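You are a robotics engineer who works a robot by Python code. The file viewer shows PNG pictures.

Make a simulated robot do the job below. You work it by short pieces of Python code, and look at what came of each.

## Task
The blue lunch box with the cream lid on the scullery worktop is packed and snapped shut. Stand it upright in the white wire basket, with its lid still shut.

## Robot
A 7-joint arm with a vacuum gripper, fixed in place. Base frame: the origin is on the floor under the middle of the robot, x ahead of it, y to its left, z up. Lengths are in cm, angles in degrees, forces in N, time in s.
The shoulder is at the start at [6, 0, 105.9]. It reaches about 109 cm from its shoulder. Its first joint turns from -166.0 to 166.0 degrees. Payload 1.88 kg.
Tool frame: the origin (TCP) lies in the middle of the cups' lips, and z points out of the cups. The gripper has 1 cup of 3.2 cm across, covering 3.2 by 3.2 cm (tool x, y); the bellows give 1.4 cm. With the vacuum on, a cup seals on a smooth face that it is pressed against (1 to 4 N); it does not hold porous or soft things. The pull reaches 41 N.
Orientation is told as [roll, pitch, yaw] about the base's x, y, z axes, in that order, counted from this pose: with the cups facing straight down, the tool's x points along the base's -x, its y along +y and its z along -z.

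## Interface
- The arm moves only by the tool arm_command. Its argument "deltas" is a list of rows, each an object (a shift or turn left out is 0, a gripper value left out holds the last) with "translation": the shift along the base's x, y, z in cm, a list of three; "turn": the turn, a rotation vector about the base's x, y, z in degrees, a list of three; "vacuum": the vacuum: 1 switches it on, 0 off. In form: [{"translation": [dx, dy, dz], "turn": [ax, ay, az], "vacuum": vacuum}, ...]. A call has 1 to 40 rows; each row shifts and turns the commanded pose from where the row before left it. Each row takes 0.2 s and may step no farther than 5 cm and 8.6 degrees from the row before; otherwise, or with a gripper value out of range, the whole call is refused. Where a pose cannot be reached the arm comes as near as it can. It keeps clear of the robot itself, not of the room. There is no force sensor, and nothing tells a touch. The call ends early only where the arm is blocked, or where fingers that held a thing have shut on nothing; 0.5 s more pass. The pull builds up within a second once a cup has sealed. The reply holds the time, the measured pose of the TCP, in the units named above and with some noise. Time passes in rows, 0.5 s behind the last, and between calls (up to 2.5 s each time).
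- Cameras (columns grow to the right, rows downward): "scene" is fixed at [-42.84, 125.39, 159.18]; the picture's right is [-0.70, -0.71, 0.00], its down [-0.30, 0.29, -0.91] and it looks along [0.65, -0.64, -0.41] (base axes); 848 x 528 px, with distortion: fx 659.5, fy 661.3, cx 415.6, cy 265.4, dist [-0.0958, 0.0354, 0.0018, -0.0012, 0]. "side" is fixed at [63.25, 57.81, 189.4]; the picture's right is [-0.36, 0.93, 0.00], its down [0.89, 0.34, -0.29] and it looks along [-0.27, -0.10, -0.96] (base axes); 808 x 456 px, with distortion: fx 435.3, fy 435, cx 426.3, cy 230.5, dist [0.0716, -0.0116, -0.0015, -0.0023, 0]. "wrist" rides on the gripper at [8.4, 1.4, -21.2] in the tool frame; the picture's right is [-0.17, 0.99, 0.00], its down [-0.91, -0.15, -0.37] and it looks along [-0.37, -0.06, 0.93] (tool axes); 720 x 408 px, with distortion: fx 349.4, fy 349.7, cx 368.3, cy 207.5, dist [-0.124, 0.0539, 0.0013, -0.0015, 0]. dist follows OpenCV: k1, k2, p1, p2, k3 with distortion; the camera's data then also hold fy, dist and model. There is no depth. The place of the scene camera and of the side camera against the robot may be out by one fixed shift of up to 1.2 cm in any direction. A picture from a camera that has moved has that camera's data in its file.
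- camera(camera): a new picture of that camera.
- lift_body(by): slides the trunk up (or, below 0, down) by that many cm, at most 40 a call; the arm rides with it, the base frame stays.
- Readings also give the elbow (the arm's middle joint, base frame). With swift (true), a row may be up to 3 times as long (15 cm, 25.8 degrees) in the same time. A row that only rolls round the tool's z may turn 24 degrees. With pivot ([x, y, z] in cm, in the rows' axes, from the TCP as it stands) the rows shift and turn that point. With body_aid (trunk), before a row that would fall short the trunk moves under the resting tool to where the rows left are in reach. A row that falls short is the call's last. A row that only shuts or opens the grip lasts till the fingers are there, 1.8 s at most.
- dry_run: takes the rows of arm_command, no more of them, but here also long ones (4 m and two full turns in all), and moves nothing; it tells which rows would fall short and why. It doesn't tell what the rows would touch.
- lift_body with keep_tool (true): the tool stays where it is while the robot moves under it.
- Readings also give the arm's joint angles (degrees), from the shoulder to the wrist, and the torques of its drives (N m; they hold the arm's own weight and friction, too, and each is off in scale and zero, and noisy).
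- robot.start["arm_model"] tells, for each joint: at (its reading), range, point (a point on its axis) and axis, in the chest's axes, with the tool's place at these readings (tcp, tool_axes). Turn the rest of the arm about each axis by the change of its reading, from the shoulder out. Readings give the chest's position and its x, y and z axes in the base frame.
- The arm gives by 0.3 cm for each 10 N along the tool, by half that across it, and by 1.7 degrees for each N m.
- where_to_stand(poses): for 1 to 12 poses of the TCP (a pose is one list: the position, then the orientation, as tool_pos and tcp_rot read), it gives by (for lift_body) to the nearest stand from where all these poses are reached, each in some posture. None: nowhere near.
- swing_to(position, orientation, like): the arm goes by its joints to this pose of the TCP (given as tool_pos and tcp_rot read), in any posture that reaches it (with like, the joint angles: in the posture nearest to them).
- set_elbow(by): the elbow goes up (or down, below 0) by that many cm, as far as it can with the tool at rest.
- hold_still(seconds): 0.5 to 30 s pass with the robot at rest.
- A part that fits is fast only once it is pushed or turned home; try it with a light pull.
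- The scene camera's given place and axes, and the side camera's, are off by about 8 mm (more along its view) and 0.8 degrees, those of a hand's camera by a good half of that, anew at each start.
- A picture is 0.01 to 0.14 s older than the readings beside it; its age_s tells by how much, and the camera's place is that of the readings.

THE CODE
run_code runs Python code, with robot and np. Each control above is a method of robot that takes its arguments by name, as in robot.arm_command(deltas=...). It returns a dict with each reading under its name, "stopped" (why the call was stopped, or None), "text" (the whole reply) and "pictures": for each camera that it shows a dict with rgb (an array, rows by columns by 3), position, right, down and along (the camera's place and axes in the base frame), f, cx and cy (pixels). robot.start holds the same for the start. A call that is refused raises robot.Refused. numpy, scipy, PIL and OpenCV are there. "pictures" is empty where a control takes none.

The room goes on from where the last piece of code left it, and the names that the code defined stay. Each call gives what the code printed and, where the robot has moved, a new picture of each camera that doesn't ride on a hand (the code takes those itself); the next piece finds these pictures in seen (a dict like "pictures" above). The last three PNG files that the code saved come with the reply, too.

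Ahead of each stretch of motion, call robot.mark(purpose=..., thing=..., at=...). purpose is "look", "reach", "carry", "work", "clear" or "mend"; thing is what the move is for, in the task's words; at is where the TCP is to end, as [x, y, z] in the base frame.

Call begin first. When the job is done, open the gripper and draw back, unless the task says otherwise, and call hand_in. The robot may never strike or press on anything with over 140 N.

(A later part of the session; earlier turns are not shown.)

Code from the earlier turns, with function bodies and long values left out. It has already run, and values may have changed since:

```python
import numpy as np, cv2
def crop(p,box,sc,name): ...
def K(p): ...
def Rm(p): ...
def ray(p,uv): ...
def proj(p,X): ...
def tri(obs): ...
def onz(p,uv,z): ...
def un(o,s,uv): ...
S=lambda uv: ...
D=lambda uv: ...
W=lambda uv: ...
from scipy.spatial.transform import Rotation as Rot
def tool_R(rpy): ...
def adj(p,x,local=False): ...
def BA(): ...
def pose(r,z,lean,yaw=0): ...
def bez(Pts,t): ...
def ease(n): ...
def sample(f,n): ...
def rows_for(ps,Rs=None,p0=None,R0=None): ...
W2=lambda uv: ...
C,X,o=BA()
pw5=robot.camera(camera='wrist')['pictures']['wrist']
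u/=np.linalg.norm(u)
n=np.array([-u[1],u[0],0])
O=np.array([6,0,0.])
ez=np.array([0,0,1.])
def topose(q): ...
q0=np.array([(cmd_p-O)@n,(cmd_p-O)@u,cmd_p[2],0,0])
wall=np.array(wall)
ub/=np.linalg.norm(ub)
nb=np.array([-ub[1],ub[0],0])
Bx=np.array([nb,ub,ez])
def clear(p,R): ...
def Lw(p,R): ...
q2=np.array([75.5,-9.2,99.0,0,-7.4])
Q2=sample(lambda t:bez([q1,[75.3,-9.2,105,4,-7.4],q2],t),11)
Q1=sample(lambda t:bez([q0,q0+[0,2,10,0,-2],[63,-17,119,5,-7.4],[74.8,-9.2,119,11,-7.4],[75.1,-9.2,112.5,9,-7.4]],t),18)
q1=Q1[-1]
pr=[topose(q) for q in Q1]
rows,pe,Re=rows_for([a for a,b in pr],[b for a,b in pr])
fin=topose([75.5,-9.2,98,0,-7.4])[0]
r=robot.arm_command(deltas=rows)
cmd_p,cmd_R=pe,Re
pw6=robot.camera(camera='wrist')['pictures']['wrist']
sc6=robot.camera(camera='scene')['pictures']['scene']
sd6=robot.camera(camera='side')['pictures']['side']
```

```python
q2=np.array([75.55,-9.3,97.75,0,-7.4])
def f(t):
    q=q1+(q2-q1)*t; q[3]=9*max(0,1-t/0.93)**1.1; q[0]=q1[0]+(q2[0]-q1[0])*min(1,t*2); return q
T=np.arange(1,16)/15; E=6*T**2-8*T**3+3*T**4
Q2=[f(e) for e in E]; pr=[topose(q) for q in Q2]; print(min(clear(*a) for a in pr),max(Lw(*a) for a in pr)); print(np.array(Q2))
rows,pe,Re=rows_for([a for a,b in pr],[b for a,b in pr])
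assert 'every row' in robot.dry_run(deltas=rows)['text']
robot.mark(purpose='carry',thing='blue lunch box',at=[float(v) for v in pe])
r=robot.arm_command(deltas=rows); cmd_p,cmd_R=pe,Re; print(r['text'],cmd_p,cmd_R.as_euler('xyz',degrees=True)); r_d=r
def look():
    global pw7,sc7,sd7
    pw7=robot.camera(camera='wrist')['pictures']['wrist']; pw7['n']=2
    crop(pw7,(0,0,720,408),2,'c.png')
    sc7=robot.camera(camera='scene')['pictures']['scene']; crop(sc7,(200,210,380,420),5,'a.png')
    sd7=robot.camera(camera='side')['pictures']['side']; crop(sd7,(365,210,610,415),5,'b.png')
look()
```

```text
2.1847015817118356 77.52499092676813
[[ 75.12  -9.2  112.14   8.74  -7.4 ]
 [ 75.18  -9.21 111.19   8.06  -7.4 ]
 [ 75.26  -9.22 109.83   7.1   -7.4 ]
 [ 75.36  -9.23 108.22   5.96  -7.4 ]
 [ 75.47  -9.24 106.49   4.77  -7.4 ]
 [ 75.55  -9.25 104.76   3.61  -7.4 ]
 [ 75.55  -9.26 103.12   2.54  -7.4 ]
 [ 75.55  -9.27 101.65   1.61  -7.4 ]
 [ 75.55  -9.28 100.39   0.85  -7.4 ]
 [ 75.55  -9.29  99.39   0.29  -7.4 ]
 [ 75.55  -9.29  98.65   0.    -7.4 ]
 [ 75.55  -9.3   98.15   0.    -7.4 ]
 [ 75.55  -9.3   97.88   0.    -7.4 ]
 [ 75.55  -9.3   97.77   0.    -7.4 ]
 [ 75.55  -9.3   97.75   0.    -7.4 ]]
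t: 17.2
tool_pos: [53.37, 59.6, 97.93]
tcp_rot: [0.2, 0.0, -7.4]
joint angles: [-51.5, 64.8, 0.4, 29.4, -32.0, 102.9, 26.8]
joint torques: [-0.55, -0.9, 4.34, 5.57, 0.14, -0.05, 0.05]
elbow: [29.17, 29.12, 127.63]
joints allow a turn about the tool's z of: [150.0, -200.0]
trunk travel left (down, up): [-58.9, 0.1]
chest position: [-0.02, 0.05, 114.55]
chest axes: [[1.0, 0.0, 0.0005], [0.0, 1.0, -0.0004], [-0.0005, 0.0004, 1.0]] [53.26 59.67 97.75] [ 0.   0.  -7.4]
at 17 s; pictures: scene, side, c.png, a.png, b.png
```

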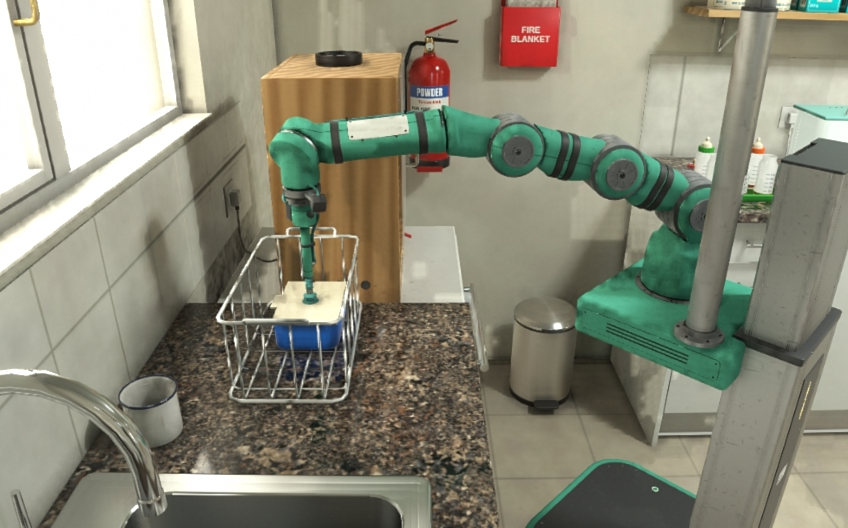

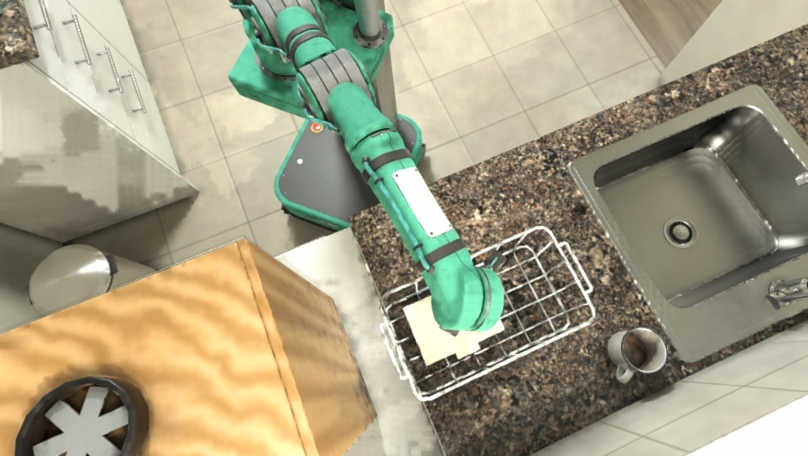

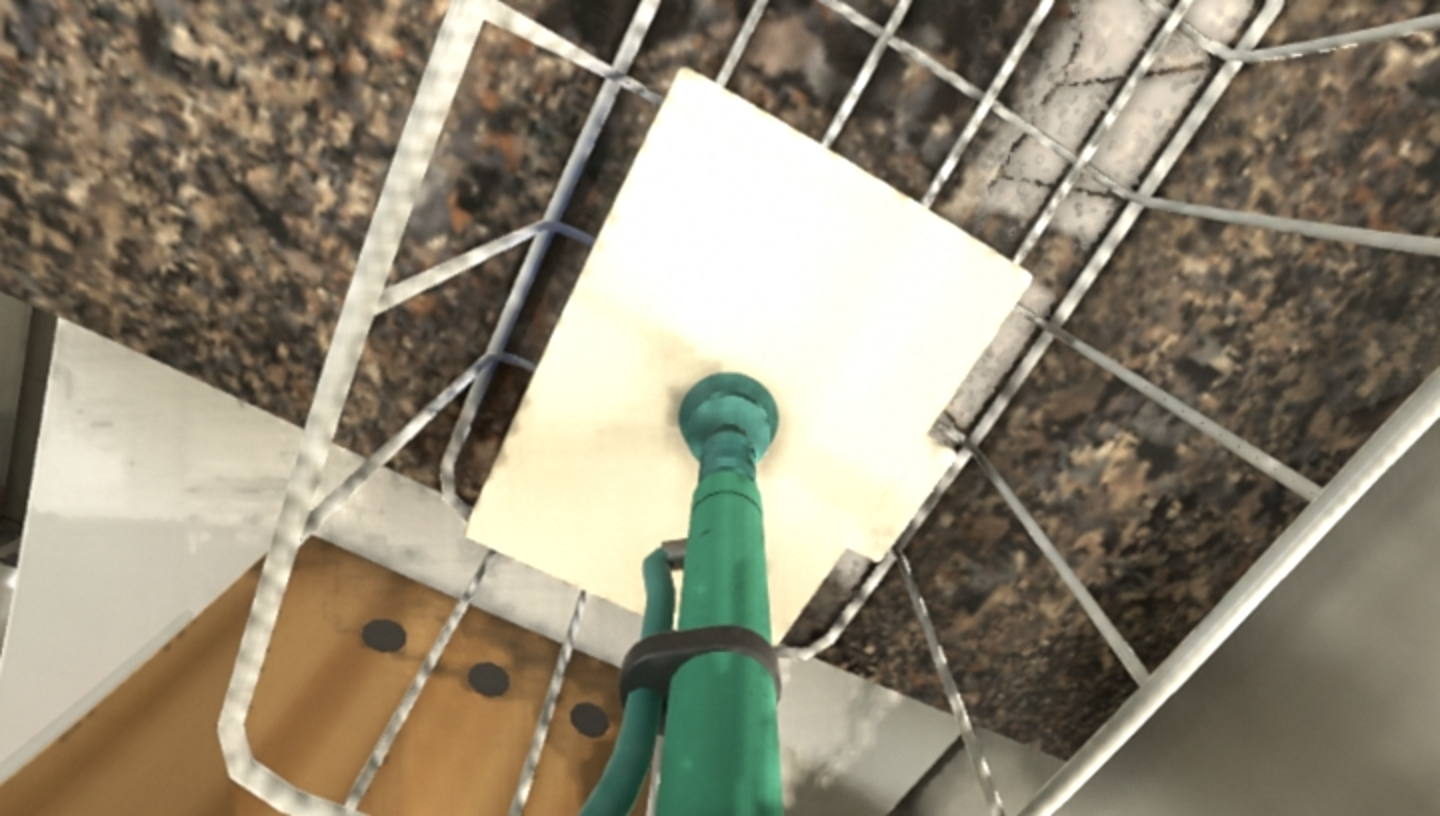

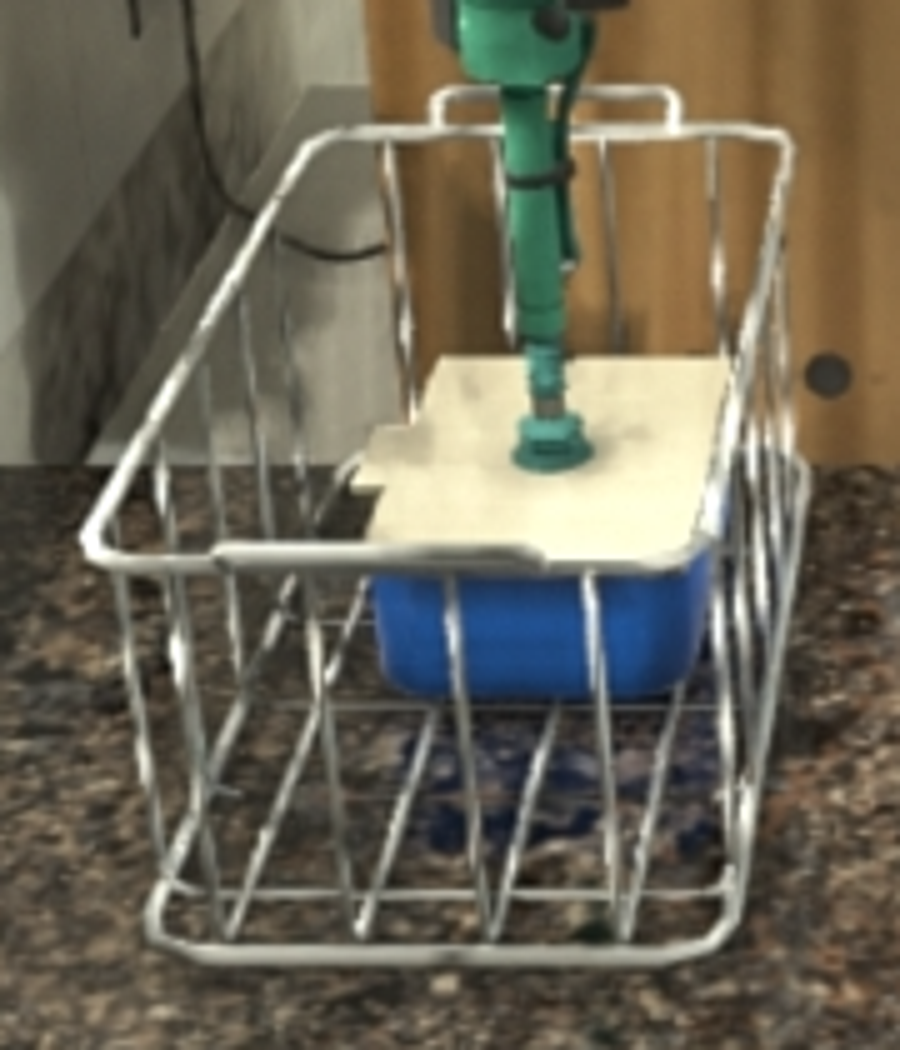

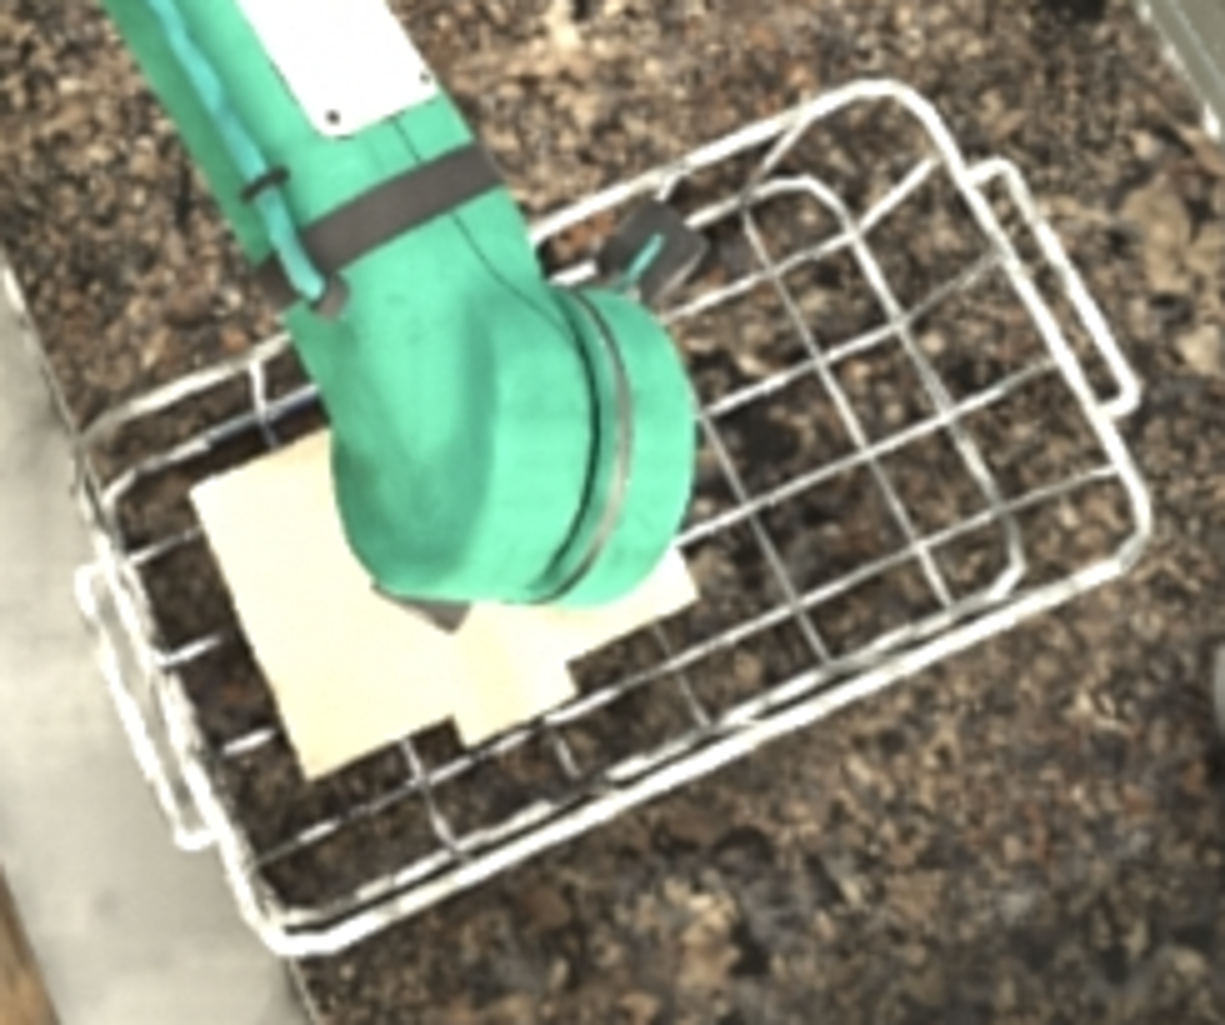

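```python
rows,pe,Re=rows_for([cmd_p-[0,0,.2],cmd_p-[0,0,.4]])
robot.mark(purpose='carry',thing='blue lunch box',at=[float(v) for v in pe])
r=robot.arm_command(deltas=rows); cmd_p,cmd_R=pe,Re; print(r['text'],cmd_p)
```

```text
t: 18.0
tool_pos: [53.3, 59.79, 97.66]
tcp_rot: [0.2, -0.1, -7.4]
joint angles: [-51.6, 64.7, 0.7, 29.6, -31.7, 102.3, 27.1]
joint torques: [-0.91, 1.43, 6.72, 7.41, 0.11, 0.21, 0.06]
elbow: [29.17, 29.12, 127.63]
joints allow a turn about the tool's z of: [150.0, -200.0]
trunk travel left (down, up): [-58.9, 0.1]
chest position: [-0.03, 0.03, 114.56]
chest axes: [[1.0, 0.0, 0.0006], [0.0, 1.0, -0.0002], [-0.0006, 0.0002, 1.0]] [53.26 59.67 97.35]
at 18 s; pictures: scene, side
```

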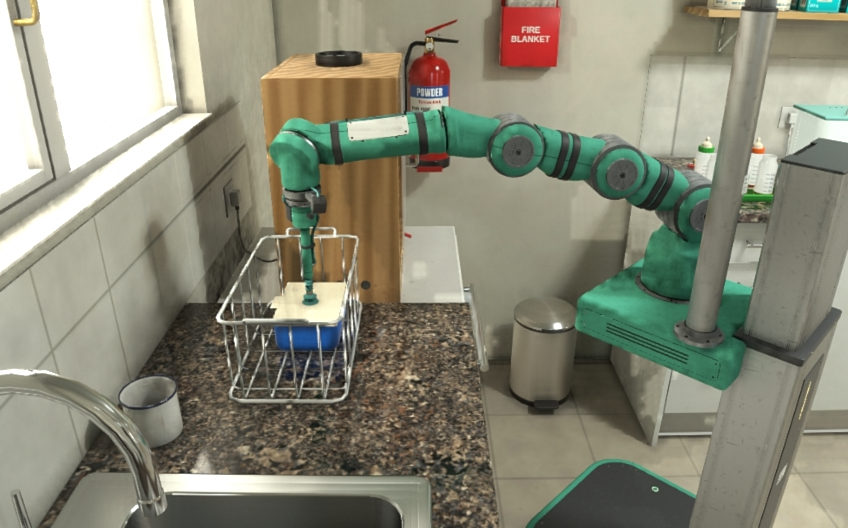

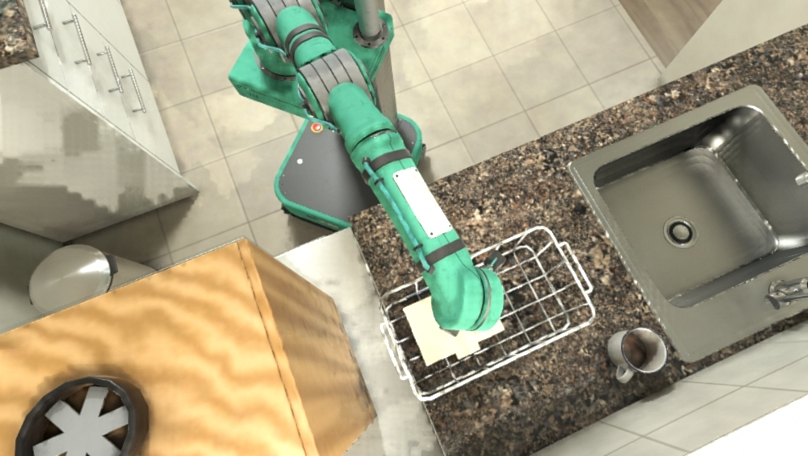

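```python
qa=np.array([(cmd_p-O)@n,(cmd_p-O)@u,cmd_p[2],0,-7.4])
Q3=sample(lambda t:bez([qa,[74.8,-9.3,104,0,-7.4],[70,-9.6,115,0,-7.4],[62,-11,119,0,-7.4]],t),11)
pr=[topose(q) for q in Q3]; print(np.array(Q3)[:,:3],max(Lw(*a) for a in pr))
rows,pe,Re=rows_for([a for a,b in pr],[b for a,b in pr])
rows=[{'vacuum':0}]*4+rows
assert 'every row' in robot.dry_run(deltas=rows)['text']
robot.mark(purpose='clear',thing='blue lunch box',at=[float(v) for v in pe])
r=robot.arm_command(deltas=rows); cmd_p,cmd_R=pe,Re; print(r['text'])
look()
```

```text
[[ 75.47  -9.3   97.96]
 [ 75.17  -9.31  99.63]
 [ 74.53  -9.35 102.08]
 [ 73.48  -9.43 105.02]
 [ 72.03  -9.57 108.18]
 [ 70.2   -9.77 111.28]
 [ 68.11 -10.04 114.06]
 [ 65.94 -10.36 116.28]
 [ 63.97 -10.67 117.84]
 [ 62.54 -10.91 118.72]
 [ 62.   -11.   119.  ]] 77.34955323780551
t: 22.4
tool_pos: [42.44, 51.36, 119.24]
tcp_rot: [0.2, -0.1, -7.4]
joint angles: [-54.6, 30.8, 3.3, 55.7, -35.2, 109.5, 26.6]
joint torques: [-0.2, -22.3, -16.21, -9.32, 0.08, -0.06, 0.04]
elbow: [20.4, 20.1, 146.02]
joints allow a turn about the tool's z of: [140.0, -190.0]
trunk travel left (down, up): [-58.9, 0.1]
chest position: [0.07, 0.08, 114.43]
chest axes: [[1.0, 0.0, -0.0003], [0.0, 1.0, -0.0012], [0.0003, 0.0012, 1.0]]
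at 22 s; pictures: scene, side, c.png, a.png, b.png
```

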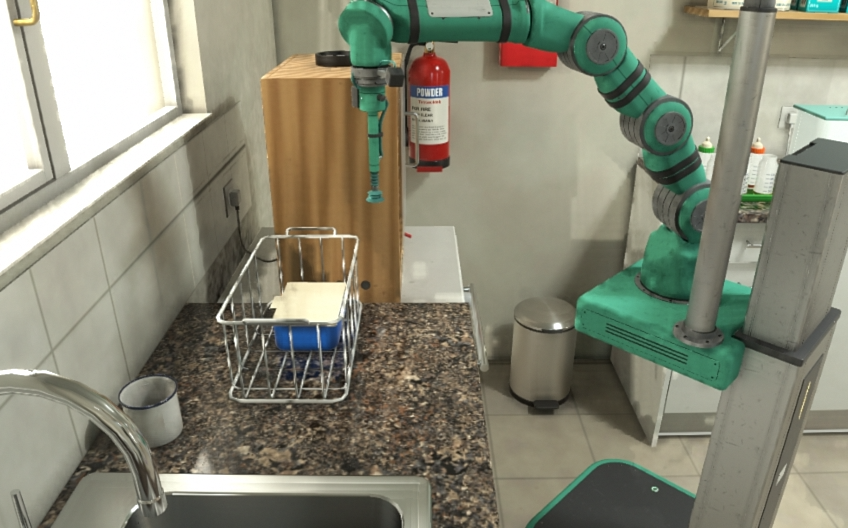

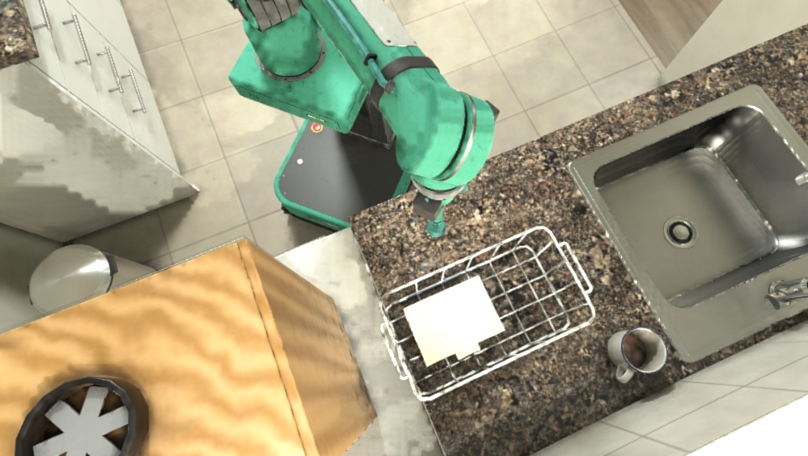

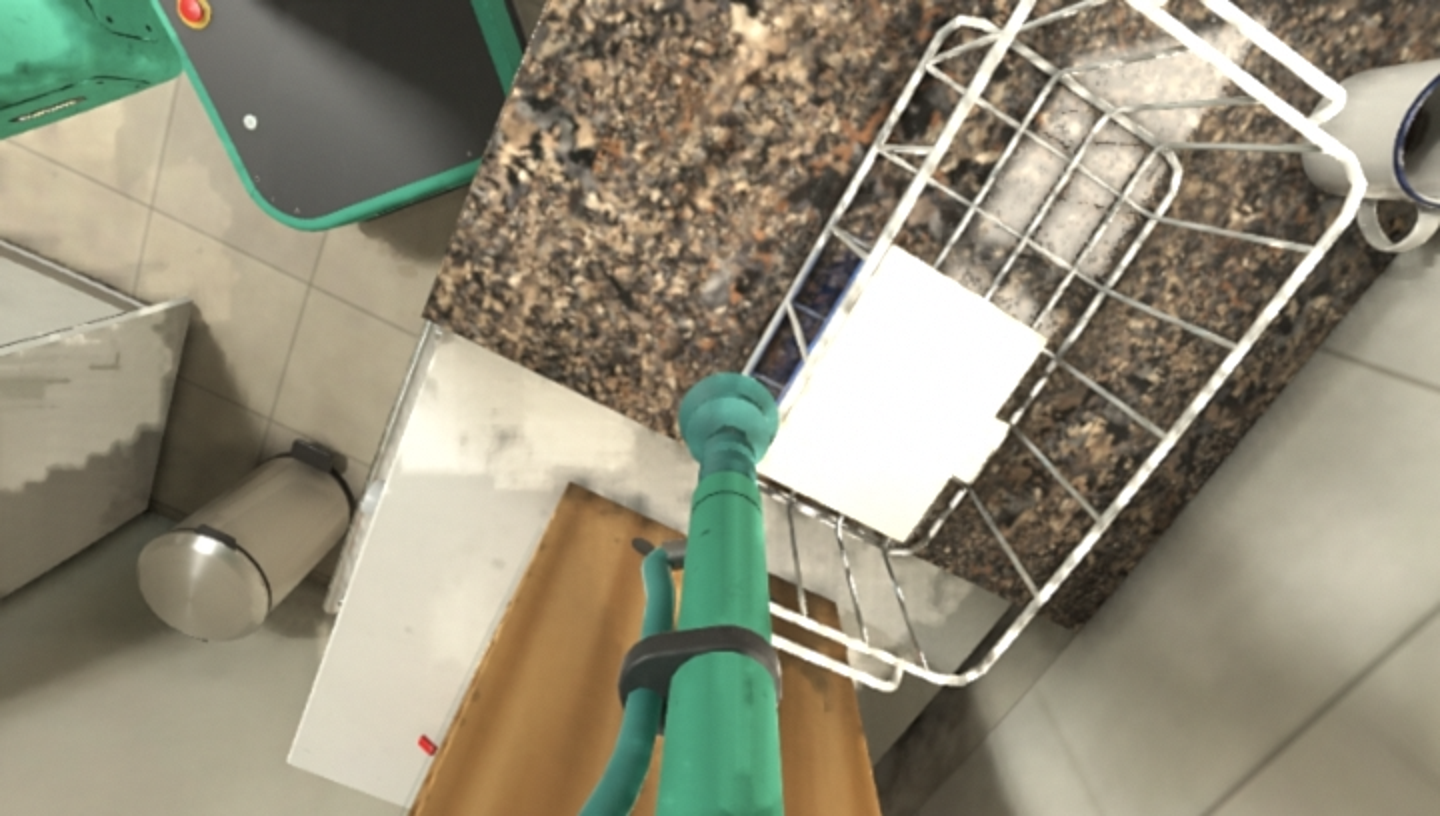

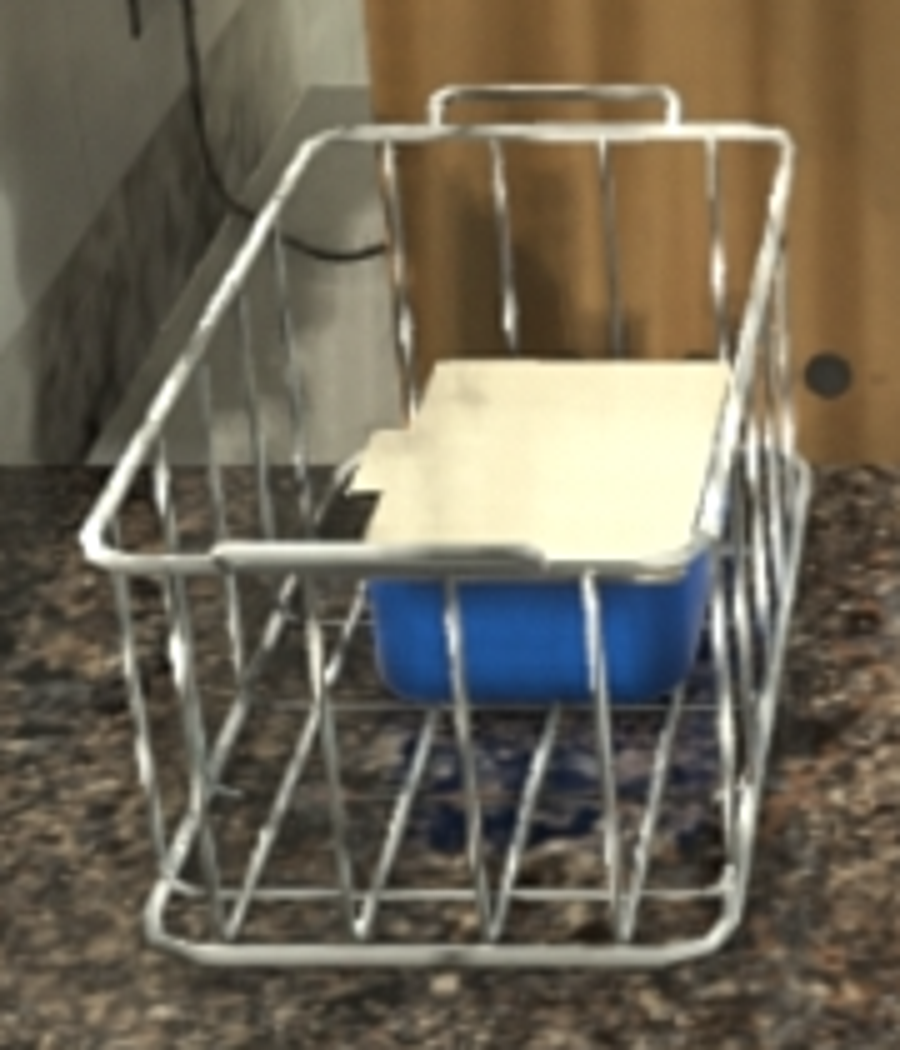

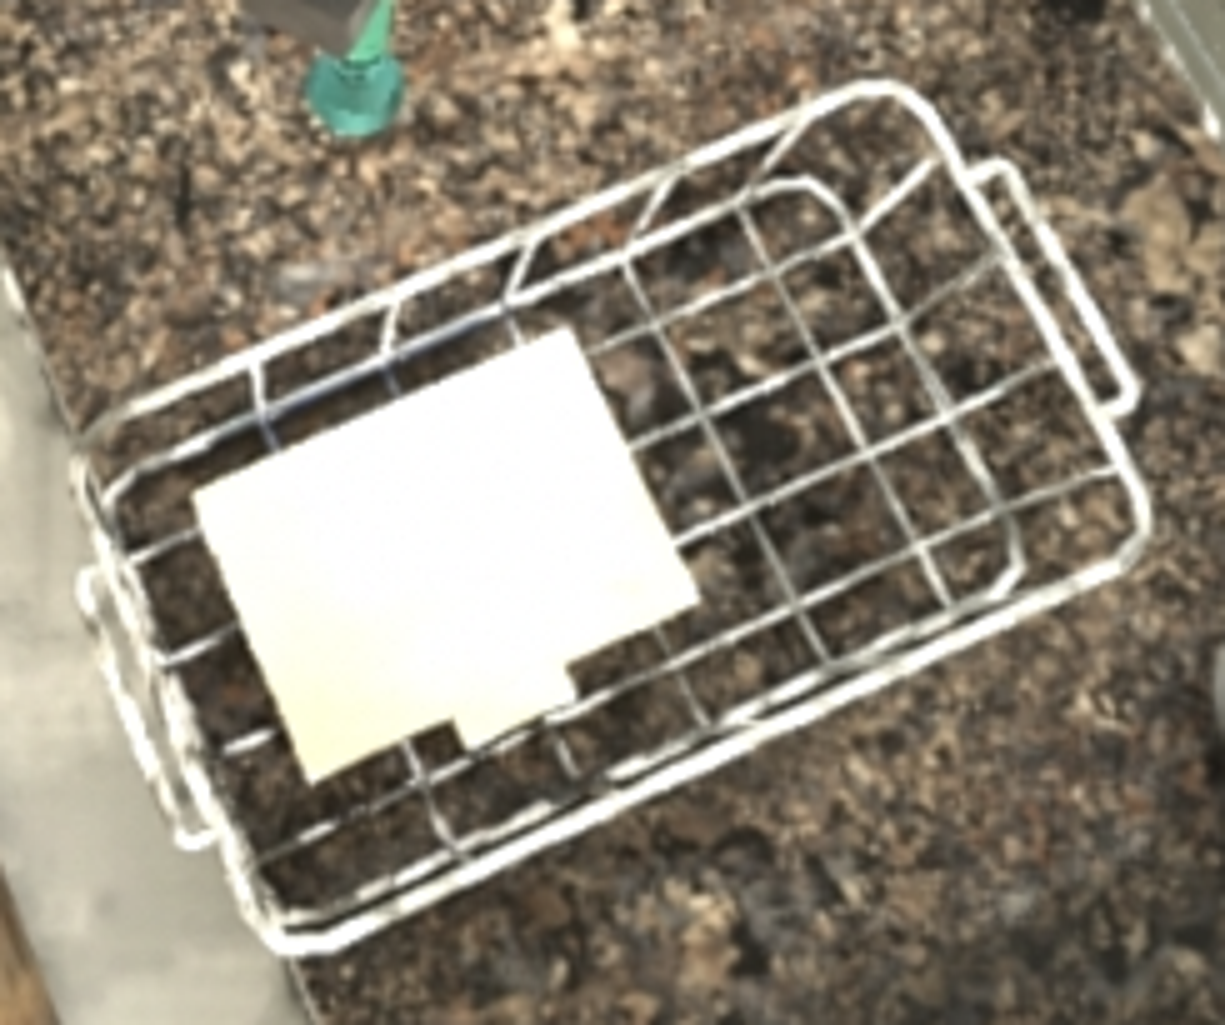

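Request:
hand_in()

```text
Handed in.
```

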